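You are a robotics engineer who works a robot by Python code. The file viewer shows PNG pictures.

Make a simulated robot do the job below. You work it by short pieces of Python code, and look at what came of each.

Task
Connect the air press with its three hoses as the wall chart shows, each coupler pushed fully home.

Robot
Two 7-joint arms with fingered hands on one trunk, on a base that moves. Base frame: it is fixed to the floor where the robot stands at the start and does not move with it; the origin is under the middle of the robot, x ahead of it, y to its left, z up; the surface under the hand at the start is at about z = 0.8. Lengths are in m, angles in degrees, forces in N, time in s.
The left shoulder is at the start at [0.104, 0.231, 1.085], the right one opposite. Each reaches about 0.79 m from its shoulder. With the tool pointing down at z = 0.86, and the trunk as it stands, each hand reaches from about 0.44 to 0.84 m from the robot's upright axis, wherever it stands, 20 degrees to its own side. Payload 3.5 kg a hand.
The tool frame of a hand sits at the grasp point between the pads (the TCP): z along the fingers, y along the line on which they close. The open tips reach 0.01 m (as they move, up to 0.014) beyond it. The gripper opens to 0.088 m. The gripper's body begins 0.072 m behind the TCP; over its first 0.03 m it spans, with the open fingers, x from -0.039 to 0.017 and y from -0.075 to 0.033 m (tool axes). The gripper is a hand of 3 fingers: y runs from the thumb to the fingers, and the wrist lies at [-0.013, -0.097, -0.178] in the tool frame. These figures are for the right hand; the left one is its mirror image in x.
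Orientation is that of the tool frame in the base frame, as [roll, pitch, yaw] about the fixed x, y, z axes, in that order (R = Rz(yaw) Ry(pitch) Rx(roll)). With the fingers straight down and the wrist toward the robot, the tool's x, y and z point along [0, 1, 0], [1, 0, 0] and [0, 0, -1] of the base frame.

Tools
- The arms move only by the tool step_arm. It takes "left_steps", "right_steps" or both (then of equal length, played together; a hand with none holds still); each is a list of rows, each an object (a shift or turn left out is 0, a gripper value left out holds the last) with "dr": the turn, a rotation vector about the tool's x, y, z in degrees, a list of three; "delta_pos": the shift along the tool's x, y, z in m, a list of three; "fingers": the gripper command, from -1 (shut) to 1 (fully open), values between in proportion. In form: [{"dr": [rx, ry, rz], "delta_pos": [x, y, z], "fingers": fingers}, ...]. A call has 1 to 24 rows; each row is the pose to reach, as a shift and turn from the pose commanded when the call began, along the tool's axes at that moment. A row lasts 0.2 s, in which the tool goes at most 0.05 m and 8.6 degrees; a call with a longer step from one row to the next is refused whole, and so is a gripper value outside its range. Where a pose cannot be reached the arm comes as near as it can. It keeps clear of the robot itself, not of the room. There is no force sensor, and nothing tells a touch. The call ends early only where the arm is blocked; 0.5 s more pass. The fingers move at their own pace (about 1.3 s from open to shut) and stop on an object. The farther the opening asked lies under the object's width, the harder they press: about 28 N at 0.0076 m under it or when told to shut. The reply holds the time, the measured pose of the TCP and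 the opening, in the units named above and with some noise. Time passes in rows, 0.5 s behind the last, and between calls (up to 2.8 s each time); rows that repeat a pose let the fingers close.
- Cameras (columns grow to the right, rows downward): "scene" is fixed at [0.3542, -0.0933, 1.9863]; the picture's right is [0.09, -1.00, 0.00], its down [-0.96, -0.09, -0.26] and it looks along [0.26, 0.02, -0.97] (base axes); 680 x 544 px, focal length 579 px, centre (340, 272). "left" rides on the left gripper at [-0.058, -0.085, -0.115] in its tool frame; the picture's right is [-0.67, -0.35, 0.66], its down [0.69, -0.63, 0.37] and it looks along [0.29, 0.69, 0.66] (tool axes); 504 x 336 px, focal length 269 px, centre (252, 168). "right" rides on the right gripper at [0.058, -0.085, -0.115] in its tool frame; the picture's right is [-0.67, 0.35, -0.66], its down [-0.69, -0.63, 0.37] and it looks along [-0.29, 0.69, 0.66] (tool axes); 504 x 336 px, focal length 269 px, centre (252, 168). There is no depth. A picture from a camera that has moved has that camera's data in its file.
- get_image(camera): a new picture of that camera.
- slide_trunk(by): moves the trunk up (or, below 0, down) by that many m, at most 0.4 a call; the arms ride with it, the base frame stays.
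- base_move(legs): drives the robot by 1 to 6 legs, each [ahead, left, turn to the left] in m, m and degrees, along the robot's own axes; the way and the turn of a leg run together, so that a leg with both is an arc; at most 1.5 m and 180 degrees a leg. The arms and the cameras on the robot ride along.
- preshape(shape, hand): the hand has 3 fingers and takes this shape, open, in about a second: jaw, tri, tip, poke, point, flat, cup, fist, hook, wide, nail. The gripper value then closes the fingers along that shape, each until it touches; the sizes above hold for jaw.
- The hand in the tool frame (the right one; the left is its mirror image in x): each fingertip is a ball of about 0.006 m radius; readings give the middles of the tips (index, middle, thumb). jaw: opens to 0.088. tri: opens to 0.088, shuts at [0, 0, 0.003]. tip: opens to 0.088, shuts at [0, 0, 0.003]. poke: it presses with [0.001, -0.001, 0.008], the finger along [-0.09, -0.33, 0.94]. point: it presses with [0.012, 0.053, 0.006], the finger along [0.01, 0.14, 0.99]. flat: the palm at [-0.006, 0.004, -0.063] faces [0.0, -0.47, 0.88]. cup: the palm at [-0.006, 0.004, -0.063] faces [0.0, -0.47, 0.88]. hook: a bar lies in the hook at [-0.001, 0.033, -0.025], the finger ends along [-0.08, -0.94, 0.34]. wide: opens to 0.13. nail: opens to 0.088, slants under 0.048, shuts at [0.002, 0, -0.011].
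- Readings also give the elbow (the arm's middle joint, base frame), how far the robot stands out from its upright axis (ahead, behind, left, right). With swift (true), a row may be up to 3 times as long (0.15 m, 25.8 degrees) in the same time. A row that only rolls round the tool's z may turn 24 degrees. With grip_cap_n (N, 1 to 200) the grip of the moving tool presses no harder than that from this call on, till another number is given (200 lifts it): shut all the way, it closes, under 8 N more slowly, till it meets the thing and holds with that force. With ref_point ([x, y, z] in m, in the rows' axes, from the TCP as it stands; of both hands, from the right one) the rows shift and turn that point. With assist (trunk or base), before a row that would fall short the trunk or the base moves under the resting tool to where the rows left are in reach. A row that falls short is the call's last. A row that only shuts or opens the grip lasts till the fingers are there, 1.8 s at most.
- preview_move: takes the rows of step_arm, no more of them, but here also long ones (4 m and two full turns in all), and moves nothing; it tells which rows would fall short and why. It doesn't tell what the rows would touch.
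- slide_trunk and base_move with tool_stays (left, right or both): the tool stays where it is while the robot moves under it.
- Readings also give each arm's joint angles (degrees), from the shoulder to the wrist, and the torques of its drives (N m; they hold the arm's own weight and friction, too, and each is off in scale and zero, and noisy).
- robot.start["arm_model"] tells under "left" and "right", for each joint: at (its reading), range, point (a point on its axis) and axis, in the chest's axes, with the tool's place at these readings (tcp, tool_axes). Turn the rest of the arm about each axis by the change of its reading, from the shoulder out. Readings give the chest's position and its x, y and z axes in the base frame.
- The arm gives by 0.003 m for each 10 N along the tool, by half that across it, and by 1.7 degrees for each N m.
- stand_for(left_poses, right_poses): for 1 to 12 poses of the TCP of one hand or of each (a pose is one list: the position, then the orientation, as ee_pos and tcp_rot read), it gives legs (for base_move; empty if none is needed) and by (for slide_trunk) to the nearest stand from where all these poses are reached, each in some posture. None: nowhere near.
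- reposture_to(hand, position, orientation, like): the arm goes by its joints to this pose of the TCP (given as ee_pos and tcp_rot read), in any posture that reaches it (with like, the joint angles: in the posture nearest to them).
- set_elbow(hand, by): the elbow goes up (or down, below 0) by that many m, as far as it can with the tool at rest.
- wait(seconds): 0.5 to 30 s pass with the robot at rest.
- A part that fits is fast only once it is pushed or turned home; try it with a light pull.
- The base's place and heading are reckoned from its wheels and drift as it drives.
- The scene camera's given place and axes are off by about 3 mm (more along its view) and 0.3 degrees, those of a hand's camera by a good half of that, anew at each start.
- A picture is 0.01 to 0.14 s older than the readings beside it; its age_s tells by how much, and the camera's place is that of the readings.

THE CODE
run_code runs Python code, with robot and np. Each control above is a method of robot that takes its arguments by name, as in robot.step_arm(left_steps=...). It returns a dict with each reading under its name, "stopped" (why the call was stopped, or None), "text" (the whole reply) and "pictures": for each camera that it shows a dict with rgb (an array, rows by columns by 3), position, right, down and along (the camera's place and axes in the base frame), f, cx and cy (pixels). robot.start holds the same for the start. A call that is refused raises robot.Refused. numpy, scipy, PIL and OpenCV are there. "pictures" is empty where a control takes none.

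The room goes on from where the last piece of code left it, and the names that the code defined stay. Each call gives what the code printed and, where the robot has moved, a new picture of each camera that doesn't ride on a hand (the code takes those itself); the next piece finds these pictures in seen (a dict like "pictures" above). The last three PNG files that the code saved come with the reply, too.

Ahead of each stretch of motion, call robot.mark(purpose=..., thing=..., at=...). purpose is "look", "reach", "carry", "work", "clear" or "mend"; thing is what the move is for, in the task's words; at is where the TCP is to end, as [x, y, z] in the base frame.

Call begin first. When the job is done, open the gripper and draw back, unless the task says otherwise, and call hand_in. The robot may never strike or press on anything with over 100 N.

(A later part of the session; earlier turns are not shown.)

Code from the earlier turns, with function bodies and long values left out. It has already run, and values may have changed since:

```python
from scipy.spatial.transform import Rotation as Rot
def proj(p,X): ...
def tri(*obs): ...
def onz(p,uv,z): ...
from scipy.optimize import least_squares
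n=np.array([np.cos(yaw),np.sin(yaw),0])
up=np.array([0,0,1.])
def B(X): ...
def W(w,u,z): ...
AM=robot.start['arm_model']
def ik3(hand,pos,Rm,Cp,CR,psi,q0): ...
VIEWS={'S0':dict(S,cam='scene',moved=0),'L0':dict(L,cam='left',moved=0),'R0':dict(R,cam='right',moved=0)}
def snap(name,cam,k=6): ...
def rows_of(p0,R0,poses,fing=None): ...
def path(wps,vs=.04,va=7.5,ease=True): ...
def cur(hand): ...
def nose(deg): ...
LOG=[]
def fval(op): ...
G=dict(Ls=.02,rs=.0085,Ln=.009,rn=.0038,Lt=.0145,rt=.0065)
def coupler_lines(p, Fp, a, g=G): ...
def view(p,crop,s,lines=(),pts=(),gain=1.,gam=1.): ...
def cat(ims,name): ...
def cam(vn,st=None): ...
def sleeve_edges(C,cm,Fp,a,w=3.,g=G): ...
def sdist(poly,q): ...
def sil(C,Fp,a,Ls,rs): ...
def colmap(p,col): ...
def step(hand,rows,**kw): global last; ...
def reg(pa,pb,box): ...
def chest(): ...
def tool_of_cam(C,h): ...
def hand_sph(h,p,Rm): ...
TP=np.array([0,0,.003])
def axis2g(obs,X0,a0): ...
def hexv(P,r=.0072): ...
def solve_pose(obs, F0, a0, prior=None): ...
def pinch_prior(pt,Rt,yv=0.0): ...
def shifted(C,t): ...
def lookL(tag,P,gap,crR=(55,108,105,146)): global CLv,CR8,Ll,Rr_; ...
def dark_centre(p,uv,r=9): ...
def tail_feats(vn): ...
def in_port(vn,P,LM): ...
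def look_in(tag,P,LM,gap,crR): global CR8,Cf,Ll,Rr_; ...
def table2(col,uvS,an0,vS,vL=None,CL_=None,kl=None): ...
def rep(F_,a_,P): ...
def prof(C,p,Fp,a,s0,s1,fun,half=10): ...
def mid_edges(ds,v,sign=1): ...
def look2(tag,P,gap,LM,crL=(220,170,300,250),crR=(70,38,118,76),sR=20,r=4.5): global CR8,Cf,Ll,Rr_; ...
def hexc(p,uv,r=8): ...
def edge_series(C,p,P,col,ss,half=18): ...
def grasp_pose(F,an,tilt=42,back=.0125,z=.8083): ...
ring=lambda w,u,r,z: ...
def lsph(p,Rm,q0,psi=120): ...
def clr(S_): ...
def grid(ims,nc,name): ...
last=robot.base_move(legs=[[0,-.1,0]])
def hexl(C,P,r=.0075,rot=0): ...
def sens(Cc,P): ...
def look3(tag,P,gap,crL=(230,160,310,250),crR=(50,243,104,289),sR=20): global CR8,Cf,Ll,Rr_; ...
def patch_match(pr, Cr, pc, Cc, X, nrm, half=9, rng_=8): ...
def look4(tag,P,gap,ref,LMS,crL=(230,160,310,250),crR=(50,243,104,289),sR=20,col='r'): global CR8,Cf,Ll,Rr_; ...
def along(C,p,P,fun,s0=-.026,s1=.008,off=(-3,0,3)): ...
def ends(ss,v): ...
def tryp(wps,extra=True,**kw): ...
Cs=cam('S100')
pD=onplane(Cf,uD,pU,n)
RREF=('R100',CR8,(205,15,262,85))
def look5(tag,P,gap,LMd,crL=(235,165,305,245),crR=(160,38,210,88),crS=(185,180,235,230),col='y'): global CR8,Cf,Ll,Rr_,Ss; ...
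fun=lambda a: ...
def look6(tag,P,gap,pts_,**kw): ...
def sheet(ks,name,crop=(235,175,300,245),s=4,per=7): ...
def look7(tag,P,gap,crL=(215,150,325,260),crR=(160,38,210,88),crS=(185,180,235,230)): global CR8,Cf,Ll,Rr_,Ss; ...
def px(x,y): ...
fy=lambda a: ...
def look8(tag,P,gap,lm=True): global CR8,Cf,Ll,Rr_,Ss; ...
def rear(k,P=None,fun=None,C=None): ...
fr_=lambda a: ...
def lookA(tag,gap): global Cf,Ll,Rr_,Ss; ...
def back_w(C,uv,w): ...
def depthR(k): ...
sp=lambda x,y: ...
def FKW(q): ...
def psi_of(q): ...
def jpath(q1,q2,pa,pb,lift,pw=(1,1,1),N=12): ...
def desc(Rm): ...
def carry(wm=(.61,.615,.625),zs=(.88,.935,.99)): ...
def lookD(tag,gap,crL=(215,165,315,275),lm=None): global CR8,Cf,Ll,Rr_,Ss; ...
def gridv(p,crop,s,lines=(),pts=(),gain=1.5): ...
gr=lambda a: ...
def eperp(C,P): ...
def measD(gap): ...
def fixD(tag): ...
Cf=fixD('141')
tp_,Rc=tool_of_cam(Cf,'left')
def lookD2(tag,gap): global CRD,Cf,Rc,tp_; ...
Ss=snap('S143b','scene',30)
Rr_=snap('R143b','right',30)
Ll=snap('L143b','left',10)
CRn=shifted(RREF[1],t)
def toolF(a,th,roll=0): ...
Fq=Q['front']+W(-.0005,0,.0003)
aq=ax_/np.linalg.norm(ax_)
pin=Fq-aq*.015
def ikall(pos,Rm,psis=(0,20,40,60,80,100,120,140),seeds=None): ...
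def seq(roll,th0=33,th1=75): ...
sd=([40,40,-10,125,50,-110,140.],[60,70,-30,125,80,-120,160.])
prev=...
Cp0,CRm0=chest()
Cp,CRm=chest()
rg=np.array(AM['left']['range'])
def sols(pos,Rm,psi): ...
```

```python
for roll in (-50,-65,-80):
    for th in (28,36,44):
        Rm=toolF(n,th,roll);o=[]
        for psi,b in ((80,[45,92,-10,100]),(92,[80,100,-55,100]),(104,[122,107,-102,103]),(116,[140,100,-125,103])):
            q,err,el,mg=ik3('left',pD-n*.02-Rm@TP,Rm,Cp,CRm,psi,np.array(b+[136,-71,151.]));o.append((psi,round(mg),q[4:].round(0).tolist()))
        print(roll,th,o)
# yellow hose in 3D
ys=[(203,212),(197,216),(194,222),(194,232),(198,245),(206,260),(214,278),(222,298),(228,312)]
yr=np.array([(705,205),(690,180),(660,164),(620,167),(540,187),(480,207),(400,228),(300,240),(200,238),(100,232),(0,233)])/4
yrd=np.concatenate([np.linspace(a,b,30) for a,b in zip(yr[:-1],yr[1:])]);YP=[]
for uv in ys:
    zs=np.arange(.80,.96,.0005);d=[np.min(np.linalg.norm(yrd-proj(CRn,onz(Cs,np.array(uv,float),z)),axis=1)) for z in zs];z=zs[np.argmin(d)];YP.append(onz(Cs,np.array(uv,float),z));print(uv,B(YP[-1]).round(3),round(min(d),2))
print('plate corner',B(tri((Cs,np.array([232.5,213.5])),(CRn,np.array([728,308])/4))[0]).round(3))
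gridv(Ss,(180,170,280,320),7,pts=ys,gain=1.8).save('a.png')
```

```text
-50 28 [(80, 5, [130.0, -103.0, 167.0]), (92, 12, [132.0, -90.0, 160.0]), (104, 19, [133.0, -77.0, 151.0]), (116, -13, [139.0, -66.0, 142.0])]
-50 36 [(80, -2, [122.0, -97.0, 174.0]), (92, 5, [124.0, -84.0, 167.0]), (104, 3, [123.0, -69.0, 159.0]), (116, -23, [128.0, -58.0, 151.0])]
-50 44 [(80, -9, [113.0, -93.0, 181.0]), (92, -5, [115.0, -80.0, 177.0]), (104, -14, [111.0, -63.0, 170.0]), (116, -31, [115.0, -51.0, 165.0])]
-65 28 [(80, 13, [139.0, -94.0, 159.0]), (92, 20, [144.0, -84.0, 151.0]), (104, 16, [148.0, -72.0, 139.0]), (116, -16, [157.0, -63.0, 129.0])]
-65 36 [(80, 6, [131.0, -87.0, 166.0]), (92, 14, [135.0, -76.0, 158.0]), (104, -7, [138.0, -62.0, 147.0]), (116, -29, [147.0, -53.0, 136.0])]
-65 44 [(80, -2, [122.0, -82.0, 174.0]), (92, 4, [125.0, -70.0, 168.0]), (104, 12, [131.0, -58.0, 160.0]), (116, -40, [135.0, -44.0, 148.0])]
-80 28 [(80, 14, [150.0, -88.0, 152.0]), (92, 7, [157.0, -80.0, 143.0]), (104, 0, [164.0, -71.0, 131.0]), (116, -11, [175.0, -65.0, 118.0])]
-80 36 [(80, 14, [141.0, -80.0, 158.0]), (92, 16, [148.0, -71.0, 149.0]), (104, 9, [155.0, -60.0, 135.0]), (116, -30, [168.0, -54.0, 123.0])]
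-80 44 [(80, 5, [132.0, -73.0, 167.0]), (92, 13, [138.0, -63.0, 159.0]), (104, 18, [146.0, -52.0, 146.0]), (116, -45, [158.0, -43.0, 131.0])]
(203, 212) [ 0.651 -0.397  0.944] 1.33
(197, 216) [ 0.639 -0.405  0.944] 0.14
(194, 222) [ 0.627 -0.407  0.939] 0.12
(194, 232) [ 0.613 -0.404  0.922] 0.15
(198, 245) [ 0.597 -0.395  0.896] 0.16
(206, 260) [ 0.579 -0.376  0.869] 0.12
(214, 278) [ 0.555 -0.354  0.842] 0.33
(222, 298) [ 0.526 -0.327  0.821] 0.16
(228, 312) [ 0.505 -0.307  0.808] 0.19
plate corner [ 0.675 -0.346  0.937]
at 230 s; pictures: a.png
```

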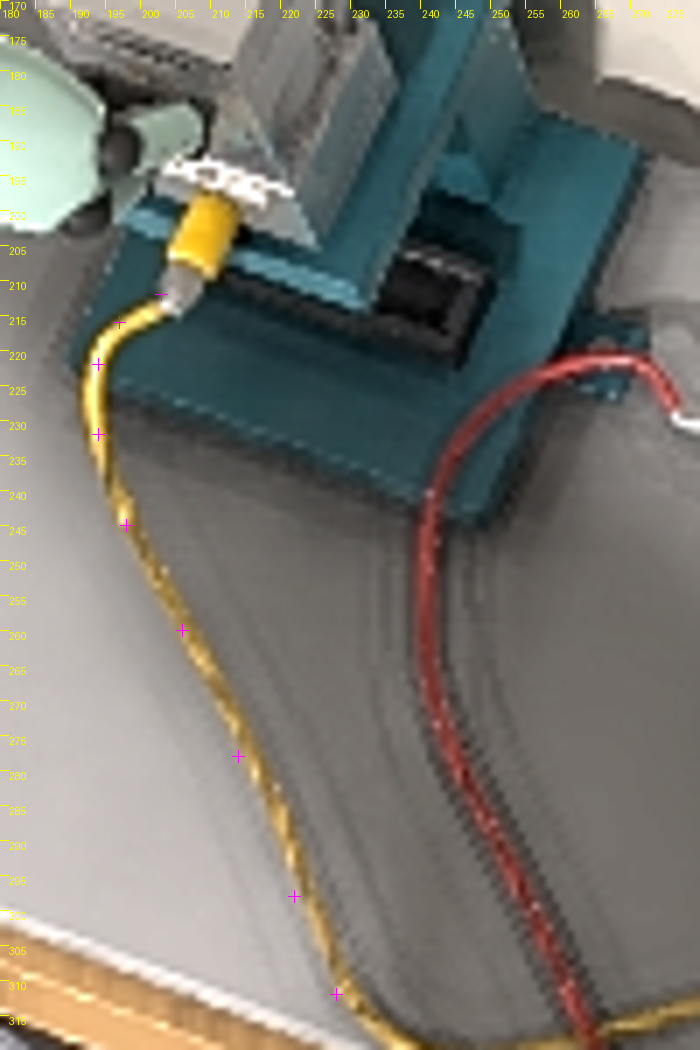

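```python
BOX={'plate':((.673,-.440,.912),(.80,-.346,.931)),'cyl':((.6826,-.424,.93),(.745,-.362,1.052)),'base':((.655,-.46,.80),(.80,-.324,.817)),'col':((.745,-.43,.8),(.80,-.356,.93)),'anvil':((.69,-.44,.8),(.725,-.345,.84)),'valve':((.712,-.15,.8),(.785,0.0,.885)),'wall':((.805,-1,0),(1,1,2)),'UP':((.648,-.401,.935),(.683,-.386,.951))}
YD=np.concatenate([np.linspace(a,b,6) for a,b in zip(YP[:-1],YP[1:])])
def hsph(p,Rm):
    S=hand_sph('left',p,Rm)[1:]
    S+=[(p+Rm@np.array(v),r) for v,r in (((0,.05,-.05),.016),((.008,.035,-.075),.022),((0,-.04,-.055),.02),((0,.016,.003),.007),((0,-.016,.002),.008))]
    return S
def clear(p,Rm):
    o={}
    for c_,r in hsph(p,Rm):
        b=B(c_)
        for k,(lo,hi) in BOX.items():o[k]=min(o.get(k,9),np.linalg.norm(np.maximum(0,np.maximum(np.array(lo)-b,b-np.array(hi))))-r)
        o['yhose']=min(o.get('yhose',9),np.linalg.norm(YD-c_,axis=1).min()-r-.003)
    return {k:round(v*1e3) for k,v in o.items() if v<.045}
for th in (15,20,25,30):
    for roll in (0,8,14):
        Rp=toolF(nose(-82),th,roll);gP=pin-Rp@TP;print(th,roll,'y',B(Rp[:,1]).round(2),clear(gP,Rp))
for th in (30,42):
    Rm=toolF(n,th,-80);print('DOWN',th,clear(pD-n*.012-Rm@TP,Rm))
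```

```text
15 0 y [ 0.99 -0.14  0.  ] {'plate': 7, 'cyl': 26, 'base': 36, 'col': 39, 'anvil': 35, 'wall': 33, 'UP': 38}
15 8 y [ 0.98 -0.14  0.14] {'plate': 19, 'cyl': 38, 'base': 39, 'col': 42, 'anvil': 36, 'wall': 41, 'UP': 43}
15 14 y [ 0.96 -0.14  0.24] {'plate': 25, 'base': 40, 'anvil': 37}
20 0 y [ 0.99 -0.14  0.  ] {'plate': 0, 'cyl': 18, 'base': 34, 'col': 33, 'anvil': 29, 'wall': 34, 'UP': 27, 'yhose': 36}
20 8 y [ 0.98 -0.14  0.14] {'plate': 13, 'cyl': 31, 'base': 35, 'col': 36, 'anvil': 30, 'wall': 41, 'UP': 33, 'yhose': 41}
20 14 y [ 0.96 -0.14  0.24] {'plate': 20, 'cyl': 41, 'base': 36, 'col': 40, 'anvil': 31, 'UP': 40, 'yhose': 38}
25 0 y [ 0.99 -0.14  0.  ] {'plate': -6, 'cyl': 11, 'base': 29, 'col': 27, 'anvil': 22, 'wall': 35, 'UP': 17, 'yhose': 23}
25 8 y [ 0.98 -0.14  0.14] {'plate': 8, 'cyl': 26, 'base': 30, 'col': 31, 'anvil': 24, 'wall': 42, 'UP': 25, 'yhose': 27}
25 14 y [ 0.96 -0.14  0.24] {'plate': 15, 'cyl': 37, 'base': 30, 'col': 34, 'anvil': 24, 'UP': 33, 'yhose': 26}
30 0 y [ 0.99 -0.14  0.  ] {'plate': -10, 'cyl': 7, 'base': 24, 'col': 21, 'anvil': 16, 'wall': 35, 'UP': 8, 'yhose': 9}
30 8 y [ 0.98 -0.14  0.14] {'plate': 4, 'cyl': 22, 'base': 25, 'col': 25, 'anvil': 18, 'wall': 42, 'UP': 18, 'yhose': 12}
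30 14 y [ 0.96 -0.14  0.24] {'plate': 13, 'cyl': 33, 'base': 24, 'col': 29, 'anvil': 18, 'UP': 27, 'yhose': 11}
DOWN 30 {'plate': 45, 'cyl': 5, 'UP': 35, 'yhose': 39}
DOWN 42 {'cyl': 5, 'UP': 33, 'yhose': 34}
at 230 s; pictures: none, as the robot has not moved
```

```python
p,Rt=cur('left')
Rp=toolF(aq,40,8);gP=pin-Rp@TP;preP=gP+W(0,.004,.022)
def slerp(Ra,Rb,f):return Ra@Rot.from_rotvec(Rot.from_matrix(Ra.T@Rb).as_rotvec()*f).as_matrix()
wps=[(p+W(-.022,.012,0),slerp(Rt,Rp,.04)),(W(.635,-.32,1.0),slerp(Rt,Rp,.4)),(W(.672,-.252,.92),slerp(Rt,Rp,.85)),(gP+W(-.006,.012,.05),Rp),(preP,Rp)]
ps=path([(p,Rt)]+wps)
for q,Rm in ps:print(B(q).round(3),clear(q,Rm))
RD=toolF(n,34,-80)
later=[(gP,Rp),(gP+W(-.01,.008,.04),Rp),(W(.655,-.27,.93),slerp(Rp,RD,.35)),(W(.635,-.34,1.0),slerp(Rp,RD,.8)),(pD-n*.045-RD@TP,RD),(pD+n*.003-RD@TP,RD)]
print(len(ps),robot.preview_move(left_steps=rows_of(p,Rt,ps+later))['text'][:300])
```

```text
[ 0.654 -0.386  1.03 ] {'cyl': 19}
[ 0.643 -0.373  1.029] {'cyl': 30}
[ 0.637 -0.361  1.025] {'cyl': 38}
[ 0.634 -0.349  1.02 ] {'cyl': 44}
[ 0.633 -0.337  1.012] {'cyl': 44}
[ 0.634 -0.326  1.005] {'cyl': 42}
[ 0.636 -0.316  0.997] {'cyl': 40}
[ 0.64  -0.304  0.988] {'cyl': 40}
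[ 0.645 -0.292  0.978] {'cyl': 42}
[ 0.651 -0.28   0.967] {}
[ 0.657 -0.269  0.955] {}
[ 0.664 -0.26   0.941] {}
[ 0.67  -0.253  0.925] {}
[ 0.679 -0.25   0.907] {}
[ 0.694 -0.251  0.881] {'plate': 29, 'cyl': 42}
[ 0.706 -0.256  0.85 ] {'plate': 16, 'cyl': 32, 'col': 44, 'wall': 42, 'UP': 35, 'yhose': 45}
[ 0.708 -0.26   0.837] {'plate': 11, 'cyl': 28, 'col': 40, 'wall': 40, 'UP': 31, 'yhose': 39}
17 every row is in reach
left fingertips at the last pose, as now bent (base frame): [[0.767, 0.196, 1.021], [0.744, 0.233, 1.033], [0.765, 0.195, 1.028]]
at 230 s; pictures: scene
```

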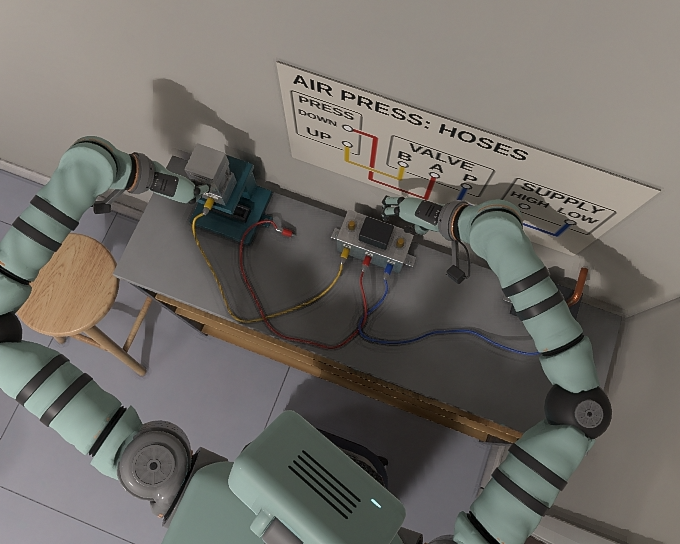

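```python
robot.mark(purpose='mend',thing='fallen free coupler of the red hose',at=[float(v) for v in gP])
step('left',rows_of(p,Rt,ps,fval(.021)))
def lookP(tag):
    global Ll,Ss,Rr_,Cf,CRn,tp_,Rc
    Ll=snap('L'+tag,'left',10);Ss=snap('S'+tag,'scene',20);Rr_=snap('R'+tag,'right',30);Cf=cam('L'+tag)
    t=reg(VIEWS[RREF[0]],Rr_,RREF[2]);CRn=shifted(RREF[1],t);tp_,Rc=tool_of_cam(Cf,'left');print('reg',t.round(2),'tcp cam',B(tp_).round(4),'raw',B(cur('left')[0]).round(4))
    c0=proj(Cf,Fq-aq*.012).astype(int)
    cat([gridv(Ll,(c0[0]-50,c0[1]-45,c0[0]+40,c0[1]+45),10,coupler_lines(Cf,Fq,aq),gain=1.5),gridv(Rr_,(108,138,168,198),15,coupler_lines(CRn,Fq,aq),gain=1.6)],'a.png')
    cat([view(Ll,(0,0,504,336),2,gain=1.4),view(Ss,(170,150,370,330),4,gain=1.6)],'b.png')
lookP('144')
```

```text
t 233.9 stopped None left B [ 0.7071 -0.2619  0.8378] rot [172.0, 20.3, 76.7] open 0.0206 
 tips [[0.0002, 0.0164, 0.0025], [0.0075, -0.0032, -0.04], [0.0001, -0.0164, 0.0026]] 
 q [89.3, 83.0, -90.5, 113.6, 51.0, -37.8, 103.5] elbow [ 0.383 -0.504  1.105] tq [7.23, 4.28, 5.24, -0.21, -0.04, -0.13, -0.03] chest [0.1678, -0.0302, 1.0617]
reg [0.03 0.03] tcp cam [ 0.7063 -0.263   0.8384] raw [ 0.7071 -0.2619  0.8378]
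at 234 s; pictures: scene, a.png, b.png
```

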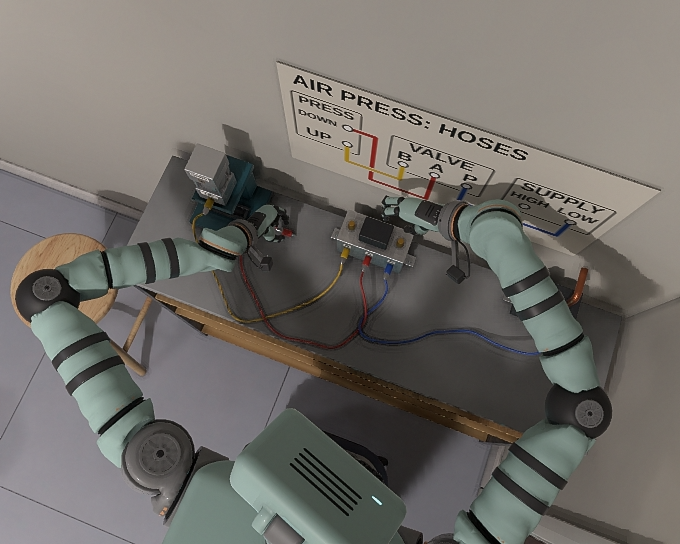

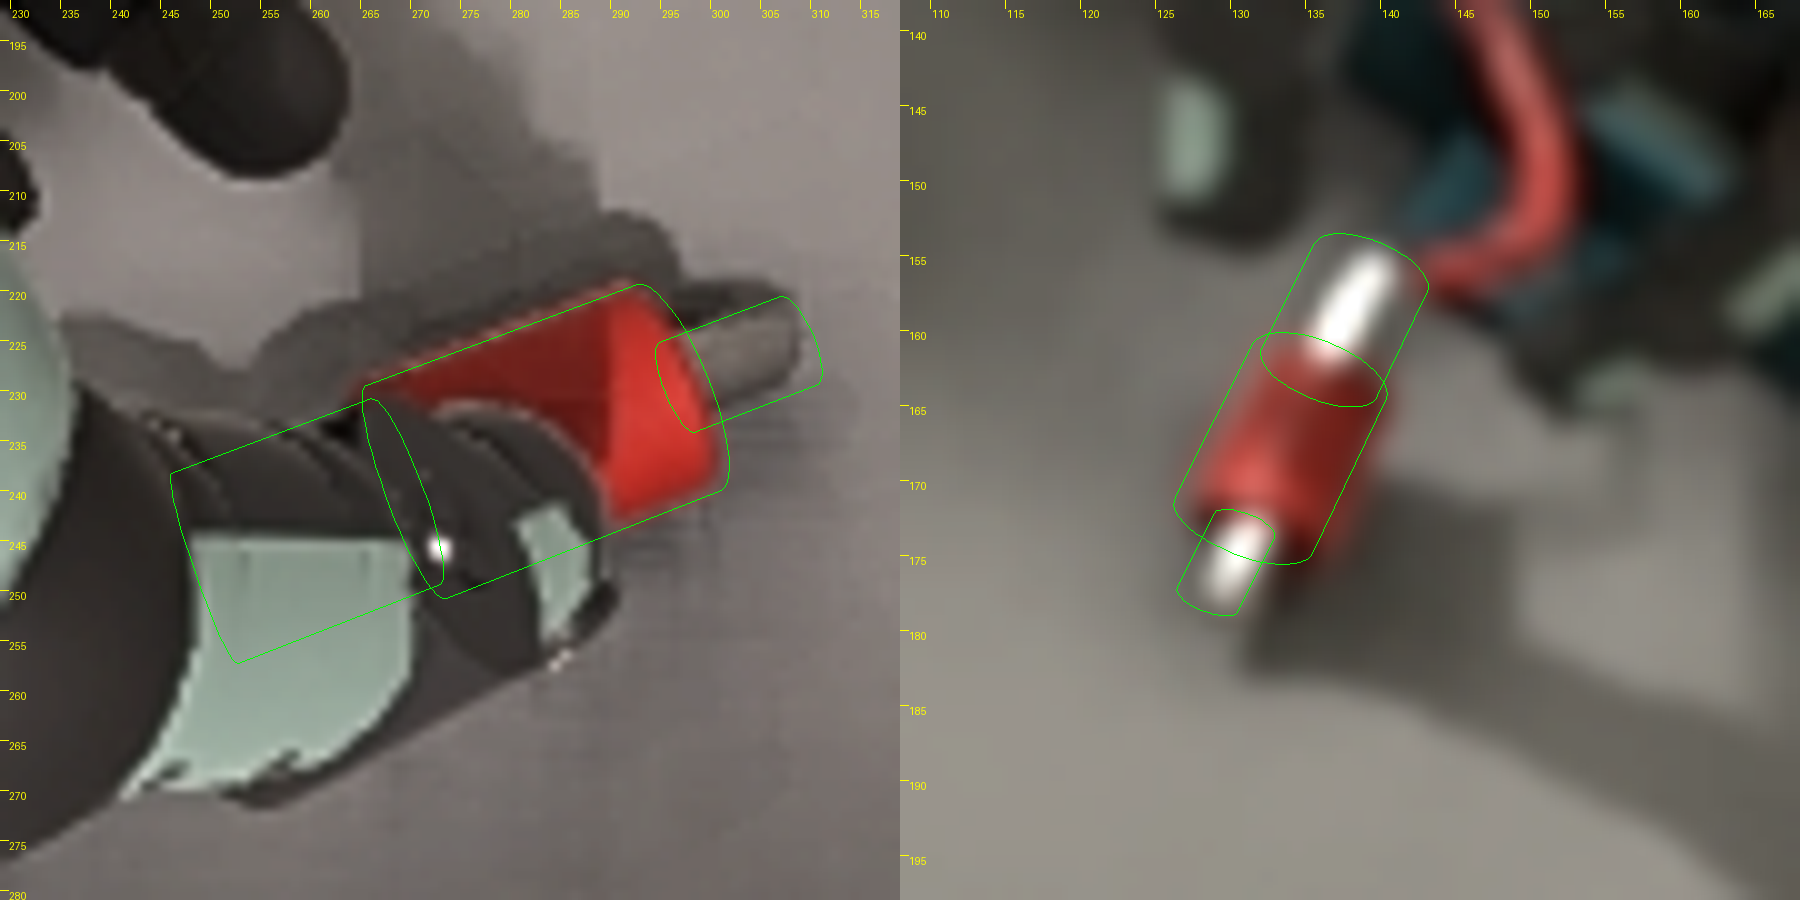

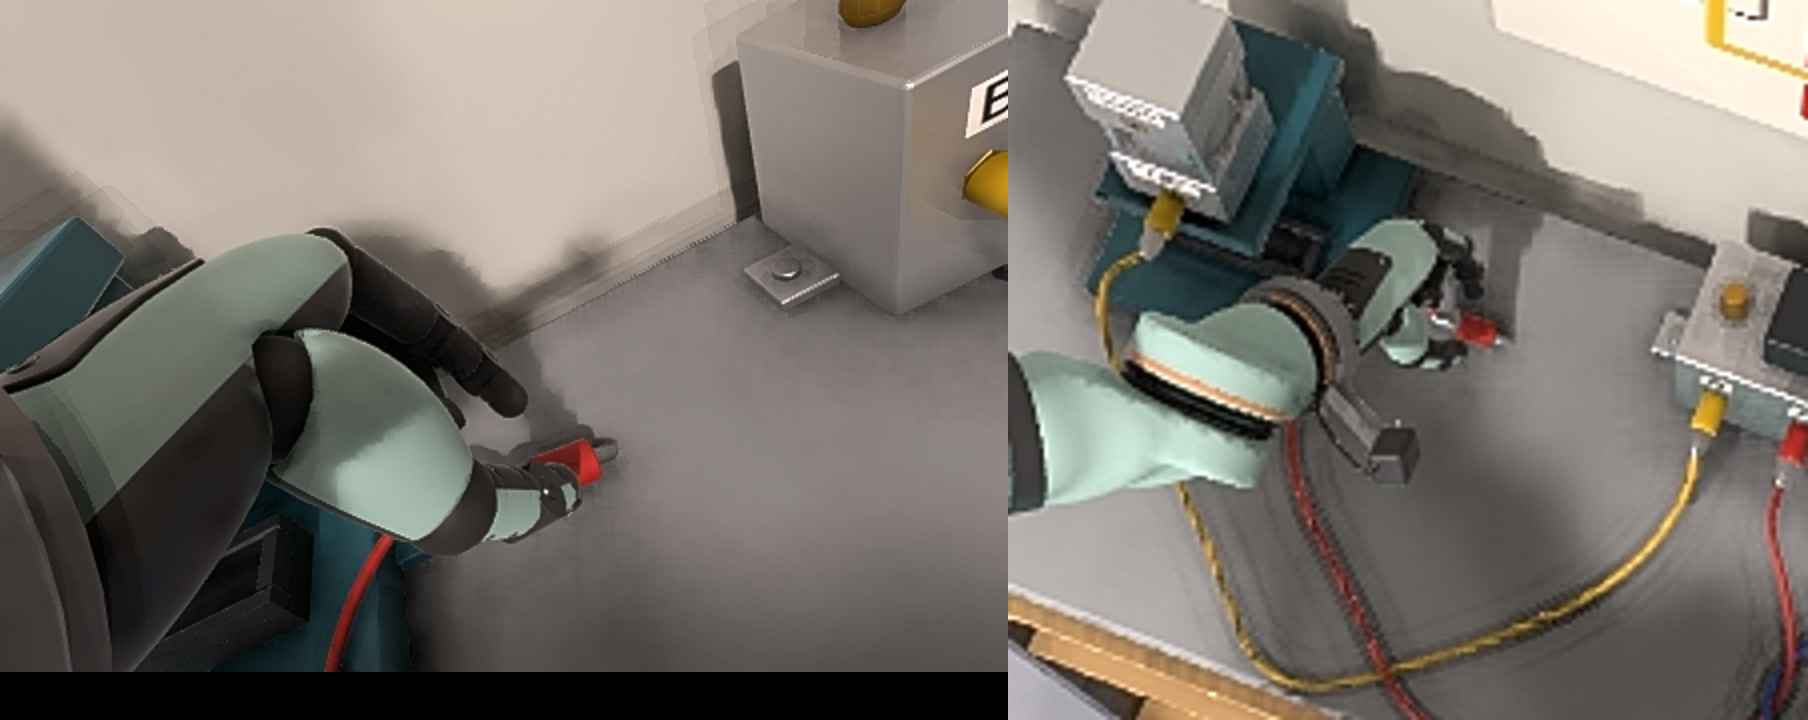

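```python
p,Rt=cur('left');vq=up-aq*(aq@up);vq/=np.linalg.norm(vq)
tgt=pin-aq*.0009-vq*.001-Rp@np.array([0,0,.0027])
d=tgt-tp_
step('left',rows_of(p,Rt,[(p+d*f,Rp) for f in (.45,.85,1.)]))
lookP('145')
print('tips rel pinch (along, lateral, up)',[[round(float((tp_+Rc@np.array(last['left_fingertips'][i])-pin)@e*1e3),1) for e in (aq,np.cross(vq,aq),vq)] for i in (0,2)])
```

```text
t 234.7 stopped None left B [ 0.7073 -0.2629  0.8148] rot [172.0, 20.2, 76.6] open 0.0206 
 tips [[0.0002, 0.0164, 0.0025], [0.0075, -0.0032, -0.04], [0.0001, -0.0164, 0.0026]] 
 q [85.0, 81.1, -89.3, 111.8, 45.7, -36.5, 105.7] elbow [ 0.389 -0.501  1.087] tq [7.53, 4.64, 4.84, 0.0, -0.01, 0.01, -0.09] chest [0.1676, -0.0304, 1.0617]
reg [0.02 0.13] tcp cam [ 0.709  -0.2637  0.814 ] raw [ 0.7073 -0.2629  0.8148]
tips rel pinch (along, lateral, up) [[0.6, 17.5, 1.5], [0.7, -15.0, -3.1]]
at 235 s; pictures: scene, a.png, b.png
```

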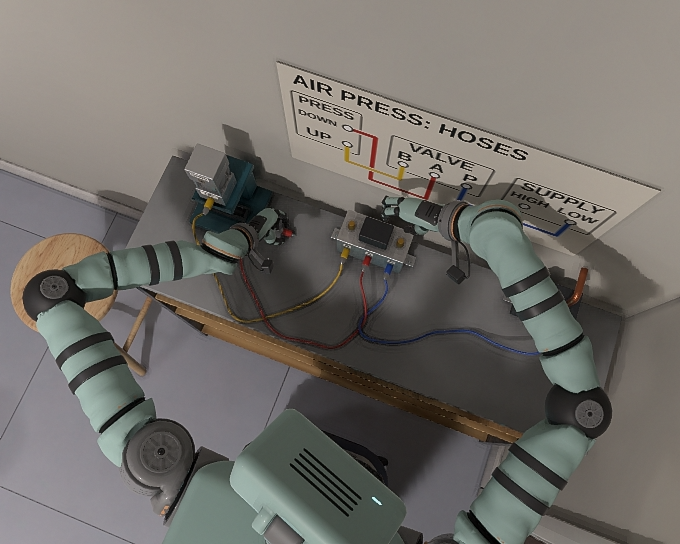

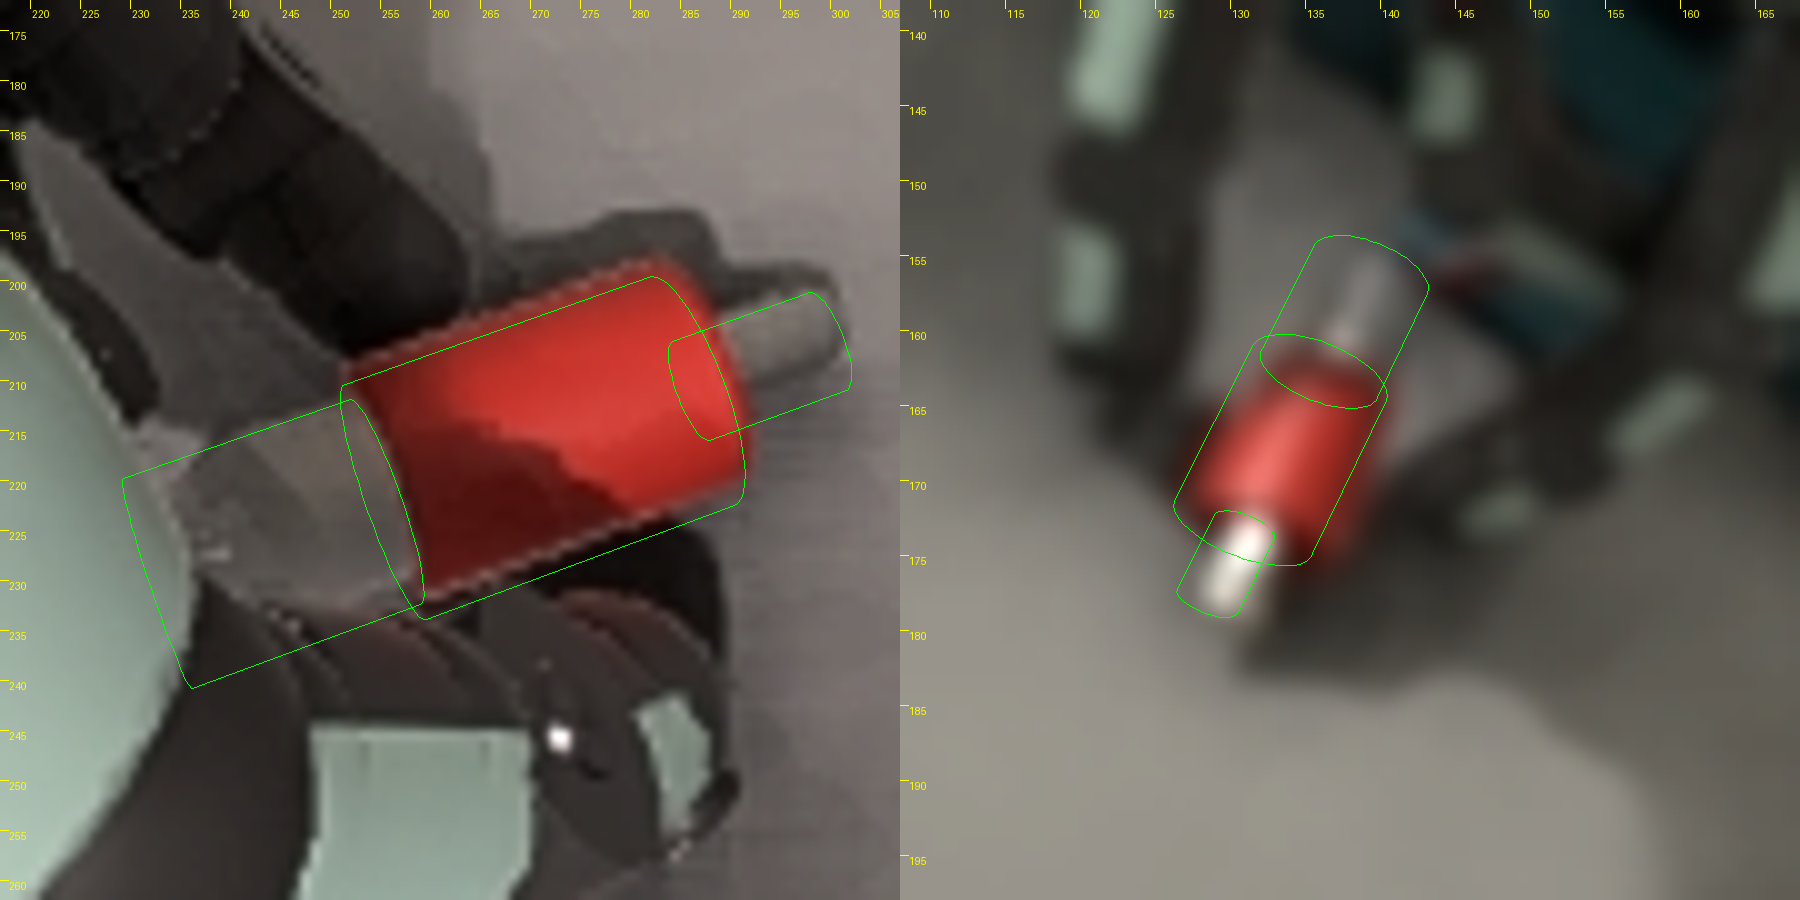

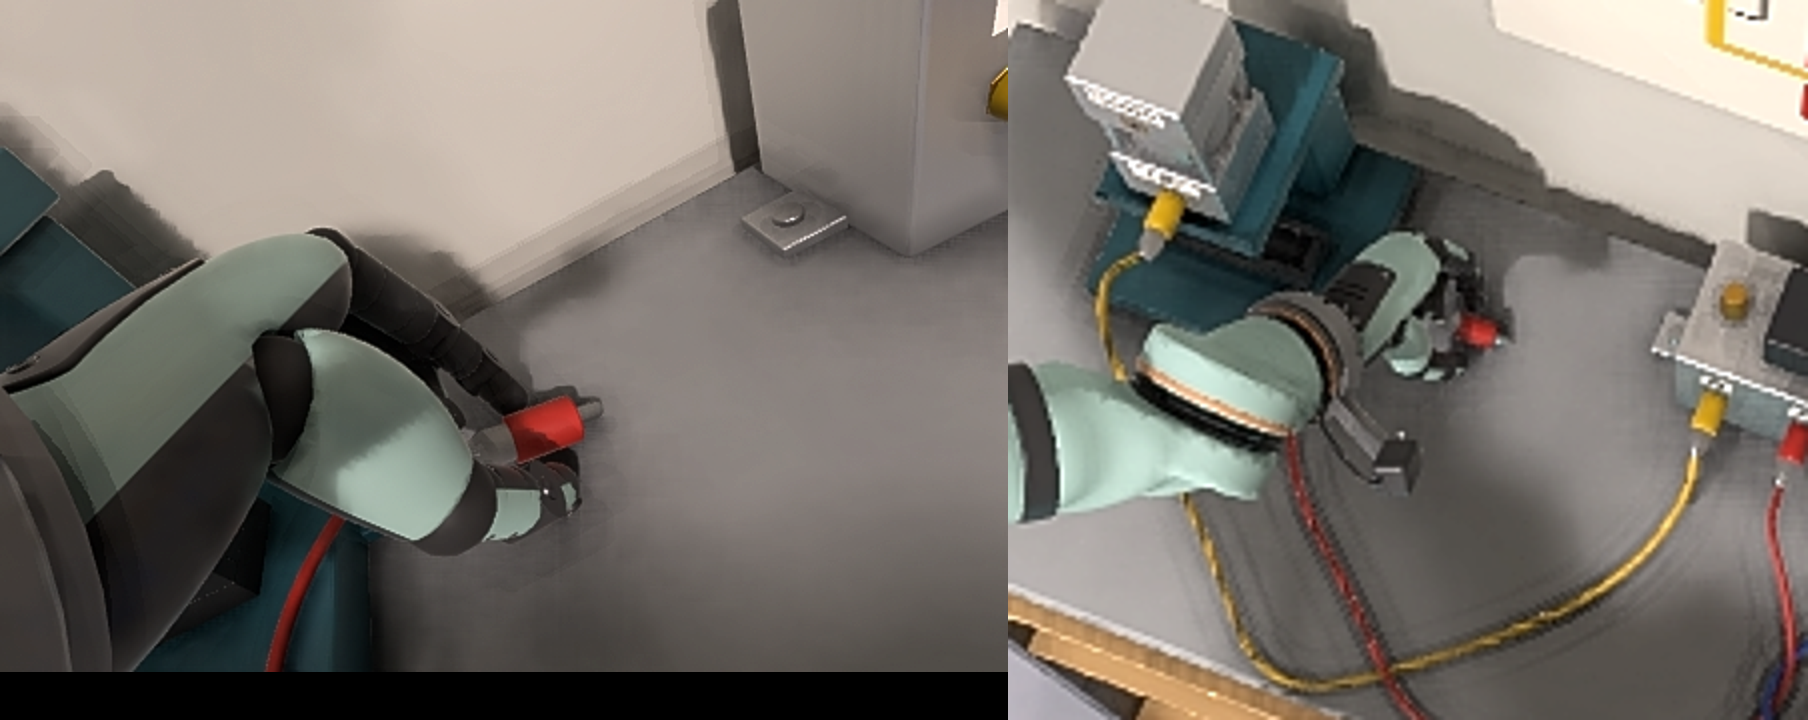

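```python
step('left',[{'fingers':-1.}],grip_cap_n=7)
def inhand(tag,F0=None,a0=None,show_=True):
    # coupler in the tool frame, from the outline of the sleeve in the hand camera and the pinch's middle
    p_=VIEWS['L'+tag];C=cam('L'+tag);t_,R_=tool_of_cam(C,'left');ft=np.array(last['left_fingertips']);m=(ft[0]+ft[2])/2
    def un(x):
        th=np.radians(x[0]);a=np.array([-np.cos(th),x[3],np.sin(th)]);a/=np.linalg.norm(a);v=np.array([-np.sin(th),0,-np.cos(th)])
        return t_+R_@(m+v*x[1]/1e3+a*x[2]/1e3),R_@a
    x=np.array(IH,float)
    for it in range(4):
        e=sleeve_edges(C,colmap(p_,'r'),*un(x),w=4 if it<2 else 2.5);e=e[e[:,4]>.3*np.percentile(e[:,4],80)]
        F_,a=un(x);e=e[(e[:,1]<proj(C,F_-a*.008)[1]-3)|(e[:,0]>281)]
        s=least_squares(lambda x:np.r_[sdist(sil(C,*un(x),G['Ls'],G['rs']),e[:,:2])/.25,x[3]/.02],x,loss='cauchy',x_scale=[3,1,1,.03]);x=s.x
    print('in-hand angle %.1f, axis above tips %.2f mm, front ahead %.1f mm, yaw %.3f, res %.2f'%(*x,np.median(abs(s.fun))*.25))
    if show_:gridv(p_,(225,180,315,255),12,coupler_lines(C,*un(x)),pts=e[:,:2],gain=1.5).save('c.png')
    return x,un(x)
IH=[40,1,14.5,0]
lookP('146');IH,_=inhand('146')
```

```text
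t 236.0 stopped None left B [ 0.7072 -0.2634  0.813 ] rot [172.0, 20.2, 76.6] open 0.0108 
 tips [[-0.0005, 0.0099, 0.0036], [0.0069, -0.0031, -0.0439], [0.0004, -0.0109, 0.0019]] 
 q [84.9, 81.1, -89.3, 111.7, 45.6, -36.5, 105.7] elbow [ 0.388 -0.506  1.084] tq [7.6, 5.08, 5.15, 0.06, 0.02, -0.02, -0.15] chest [0.1677, -0.0304, 1.0617]
reg [0.03 0.07] tcp cam [ 0.7082 -0.2643  0.8135] raw [ 0.7072 -0.2634  0.813 ]
in-hand angle 43.1, axis above tips -0.39 mm, front ahead 15.2 mm, yaw 0.039, res 0.10
at 236 s; pictures: scene, a.png, b.png, c.png
```

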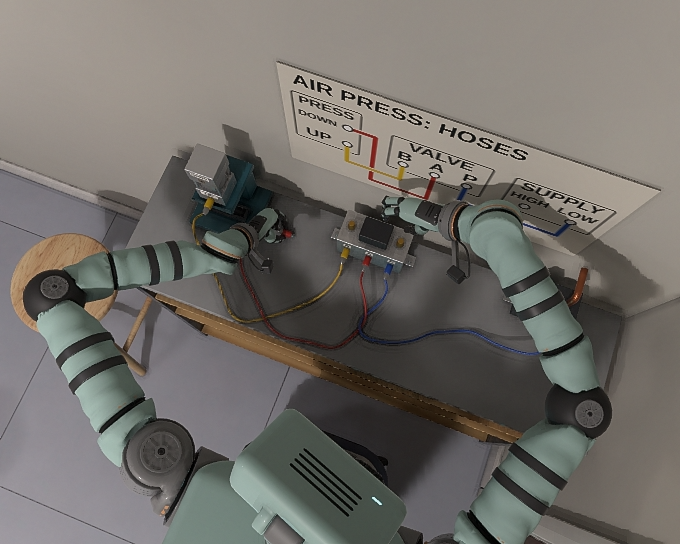

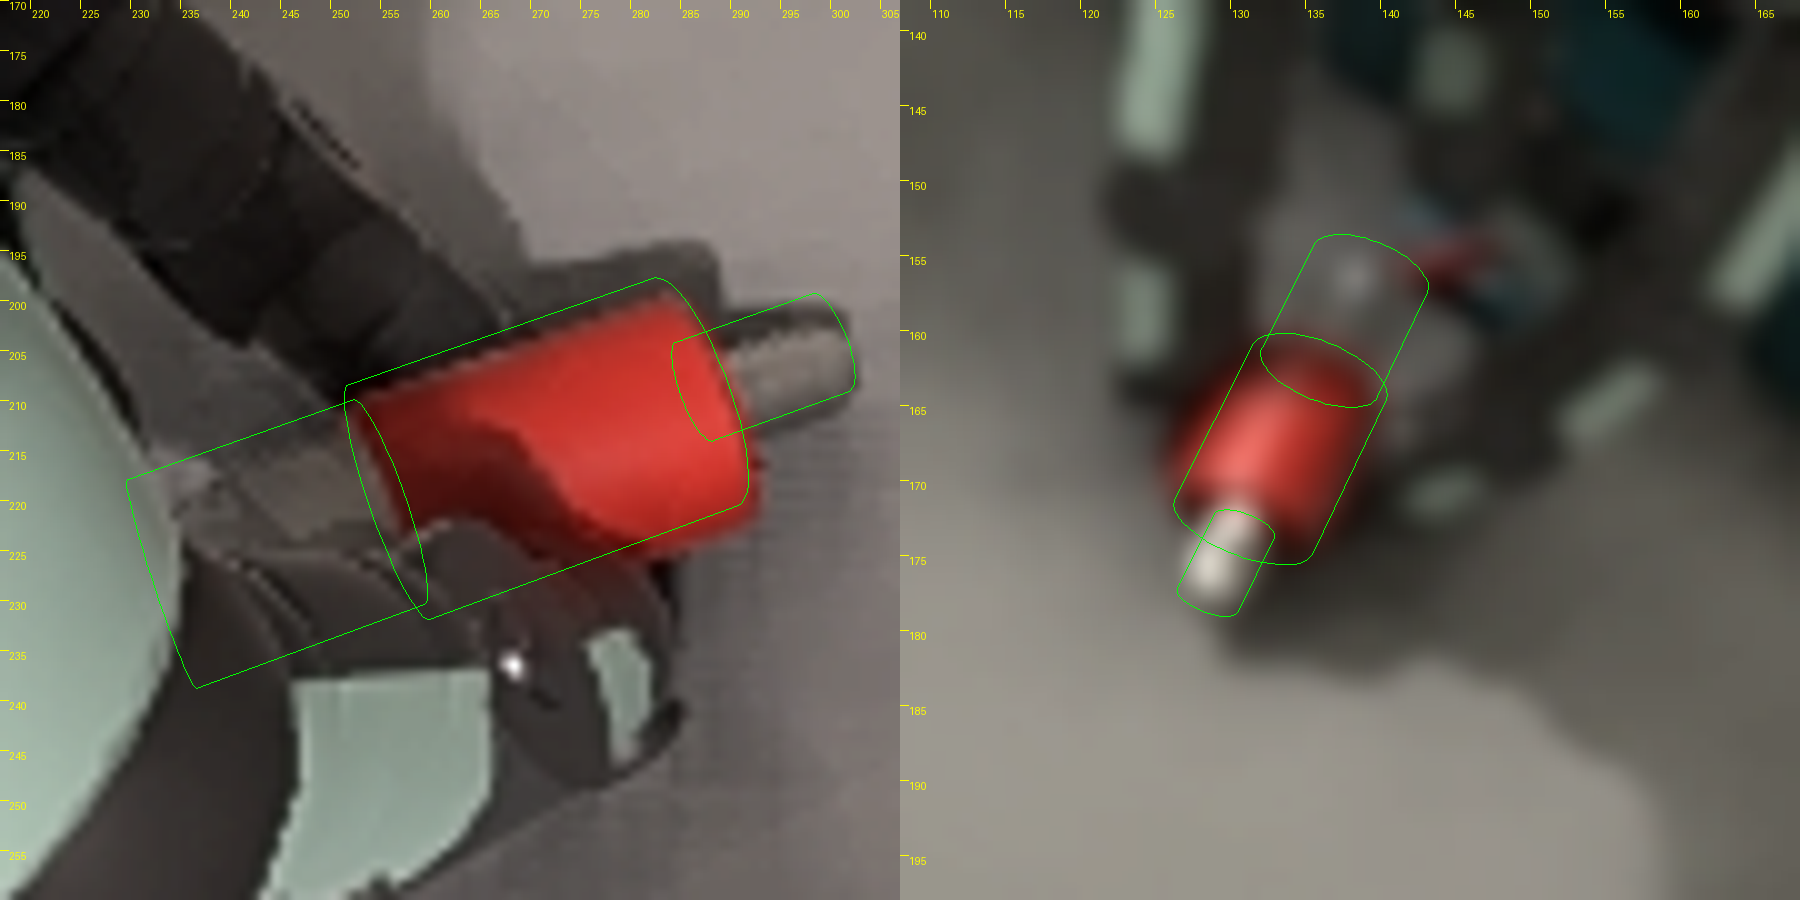

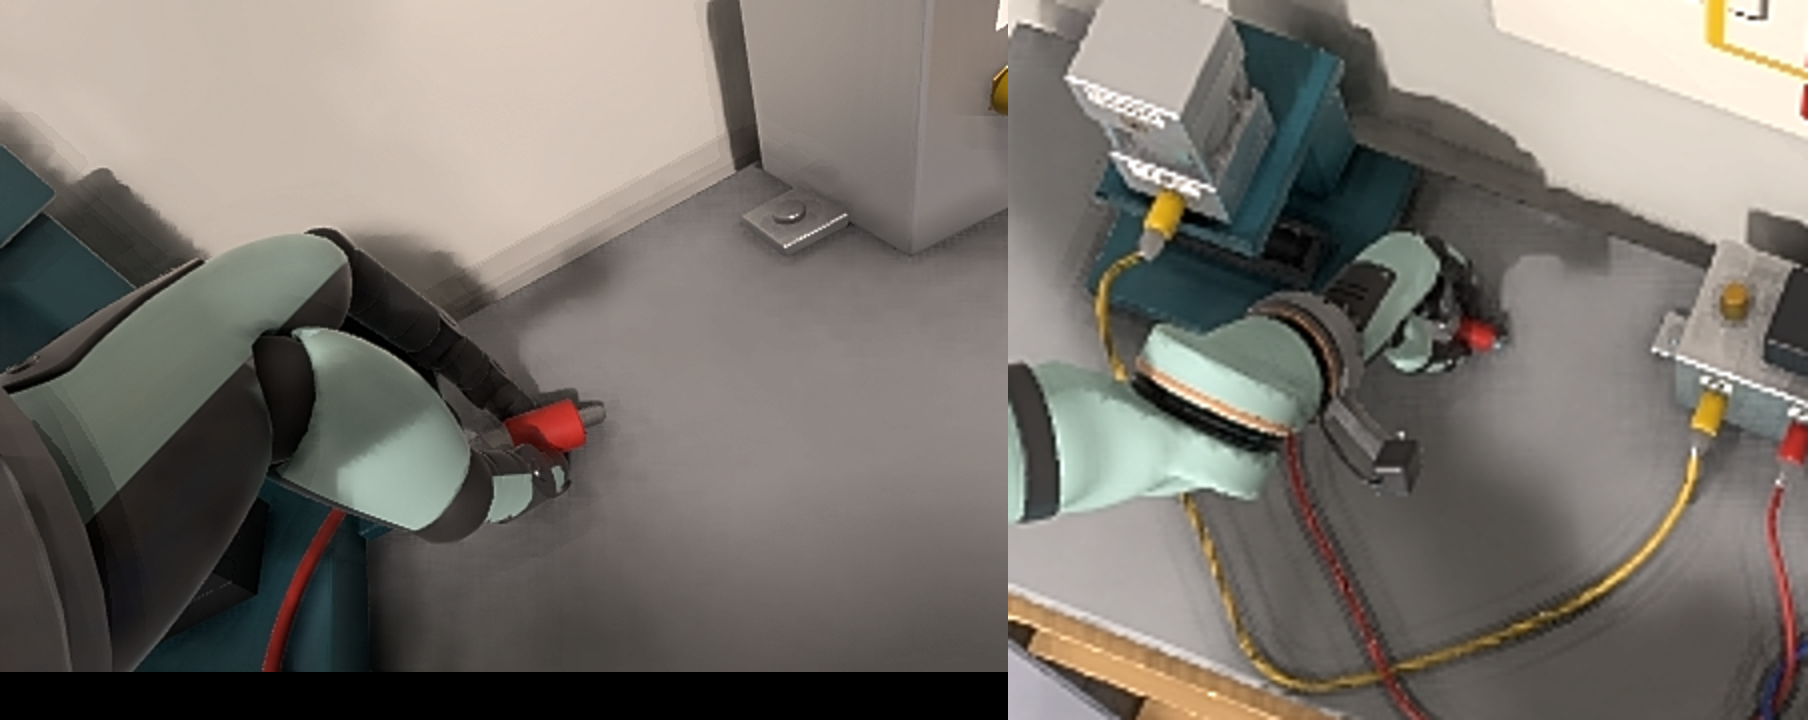

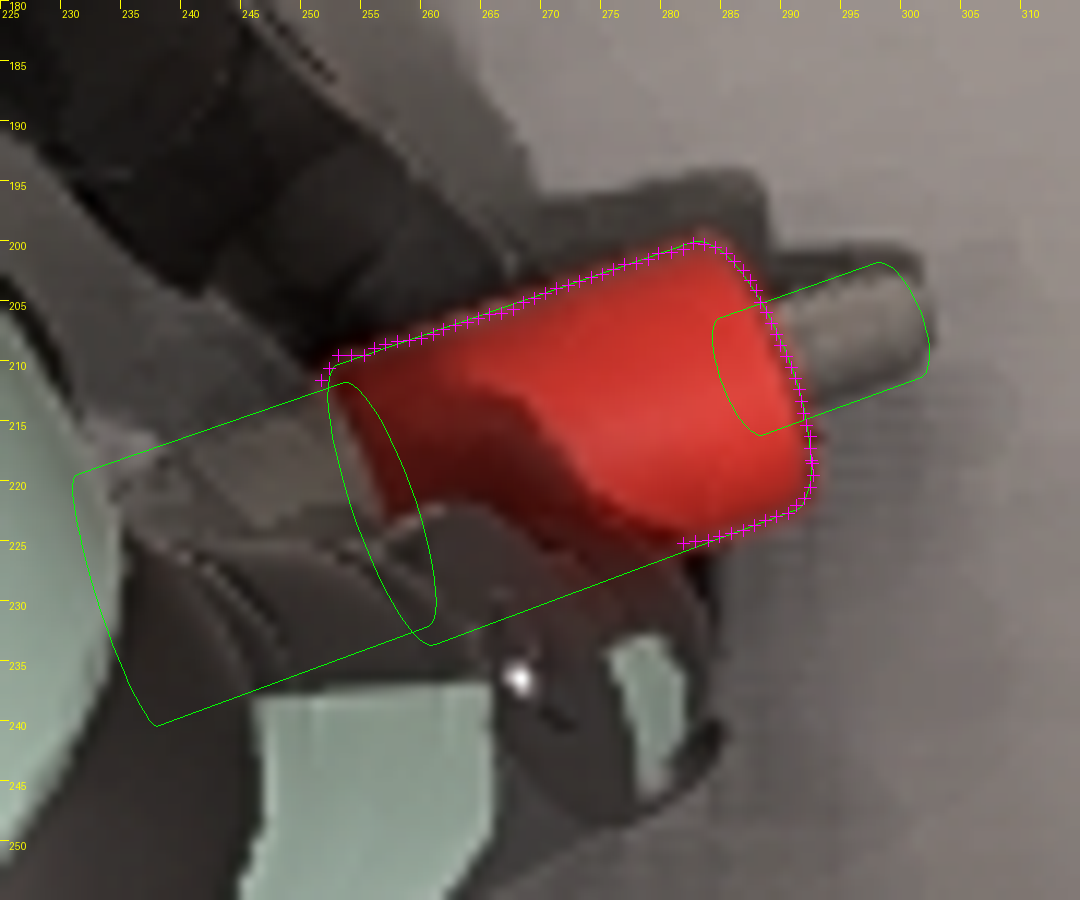

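```python
p,Rt=cur('left');Rt=Rp
RD=toolF(n,37,-80);preD=pD-n*(.028+.015)-RD@TP
print(np.degrees(Rot.from_matrix(Rp.T@RD).magnitude()))
wps=[(p+W(-.008,.006,.03),Rp),(W(.665,-.262,.90),slerp(Rp,RD,.2)),(W(.635,-.30,.97),slerp(Rp,RD,.55)),(W(.632,-.36,1.015),slerp(Rp,RD,.88)),(preD,RD)]
psD=path([(p,Rt)]+wps,vs=.036,va=7.5)
ah=np.array([-np.cos(np.radians(40)),0,np.sin(np.radians(40))])
for q,Rm in psD:print(B(q).round(3),'nose',B(Rm@ah).round(2),'y',B(Rm[:,1]).round(2),clear(q,Rm))
print(len(psD),robot.preview_move(left_steps=rows_of(p,Rt,psD+[(preD+n*.025,RD),(preD+n*.048,RD)]))['text'][:300])
```

```text
123.76192930446344
[ 0.703 -0.26   0.83 ] nose [ 0.13  0.94 -0.33] y [ 0.99 -0.09  0.13] {'plate': 13, 'cyl': 31, 'col': 41, 'anvil': 42, 'wall': 44, 'UP': 32, 'yhose': 41}
[ 0.693 -0.256  0.856] nose [ 0.16  0.94 -0.29] y [ 0.99 -0.14  0.09] {'plate': 17, 'cyl': 36, 'col': 44, 'UP': 38}
[ 0.682 -0.257  0.874] nose [ 0.23  0.95 -0.22] y [ 0.97 -0.23  0.02] {'plate': 16, 'cyl': 32, 'col': 43, 'UP': 44}
[ 0.671 -0.259  0.889] nose [ 0.29  0.95 -0.15] y [ 0.95 -0.3  -0.05] {'plate': 11, 'cyl': 26}
[ 0.664 -0.263  0.903] nose [ 0.36  0.93 -0.09] y [ 0.92 -0.37 -0.13] {'plate': 9, 'cyl': 16, 'UP': 40}
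[ 0.658 -0.267  0.916] nose [ 0.43  0.9  -0.03] y [ 0.88 -0.42 -0.21] {'plate': 11, 'cyl': 6, 'UP': 31, 'yhose': 43}
[ 0.651 -0.273  0.929] nose [0.5  0.87 0.02] y [ 0.83 -0.47 -0.3 ] {'plate': 9, 'cyl': 1, 'UP': 23, 'yhose': 35}
[ 0.646 -0.279  0.941] nose [0.56 0.82 0.06] y [ 0.78 -0.5  -0.38] {'plate': 9, 'cyl': 4, 'UP': 16, 'yhose': 26}
[ 0.641 -0.286  0.952] nose [0.63 0.77 0.09] y [ 0.71 -0.53 -0.47] {'plate': 13, 'cyl': 2, 'UP': 11, 'yhose': 21}
[ 0.637 -0.294  0.963] nose [0.69 0.71 0.12] y [ 0.64 -0.54 -0.55] {'plate': 19, 'cyl': 7, 'UP': 11, 'yhose': 19}
[ 0.634 -0.302  0.973] nose [0.75 0.64 0.14] y [ 0.57 -0.54 -0.62] {'plate': 26, 'cyl': 16, 'UP': 6, 'yhose': 15}
[ 0.633 -0.311  0.982] nose [0.81 0.57 0.15] y [ 0.49 -0.52 -0.7 ] {'plate': 32, 'cyl': 23, 'UP': 4, 'yhose': 12}
[ 0.632 -0.321  0.991] nose [0.86 0.49 0.15] y [ 0.41 -0.49 -0.77] {'plate': 39, 'cyl': 29, 'UP': 8, 'yhose': 12}
[ 0.632 -0.332  0.999] nose [0.9  0.41 0.14] y [ 0.33 -0.46 -0.83] {'cyl': 32, 'UP': 13, 'yhose': 13}
[ 0.632 -0.343  1.006] nose [0.94 0.33 0.12] y [ 0.25 -0.41 -0.88] {'cyl': 36, 'UP': 20, 'yhose': 17}
[ 0.632 -0.356  1.013] nose [0.97 0.24 0.09] y [ 0.17 -0.35 -0.92] {'cyl': 39, 'UP': 28, 'yhose': 22}
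[ 0.633 -0.371  1.019] nose [0.99 0.16 0.05] y [ 0.1  -0.28 -0.96] {'cyl': 39, 'UP': 33, 'yhose': 29}
[ 0.636 -0.389  1.024] nose [1.   0.08 0.01] y [ 0.02 -0.2  -0.98] {'cyl': 37, 'UP': 37, 'yhose': 37}
[ 0.638 -0.395  1.025] nose [ 1.    0.05 -0.01] y [-0.   -0.17 -0.98] {'cyl': 36, 'UP': 40, 'yhose': 39}
19 every row is in reach
left fingertips at the last pose, as now bent (base frame): [[0.769, 0.195, 1.015], [0.744, 0.233, 1.033], [0.767, 0.192, 1.036]]
at 236 s; pictures: scene
```

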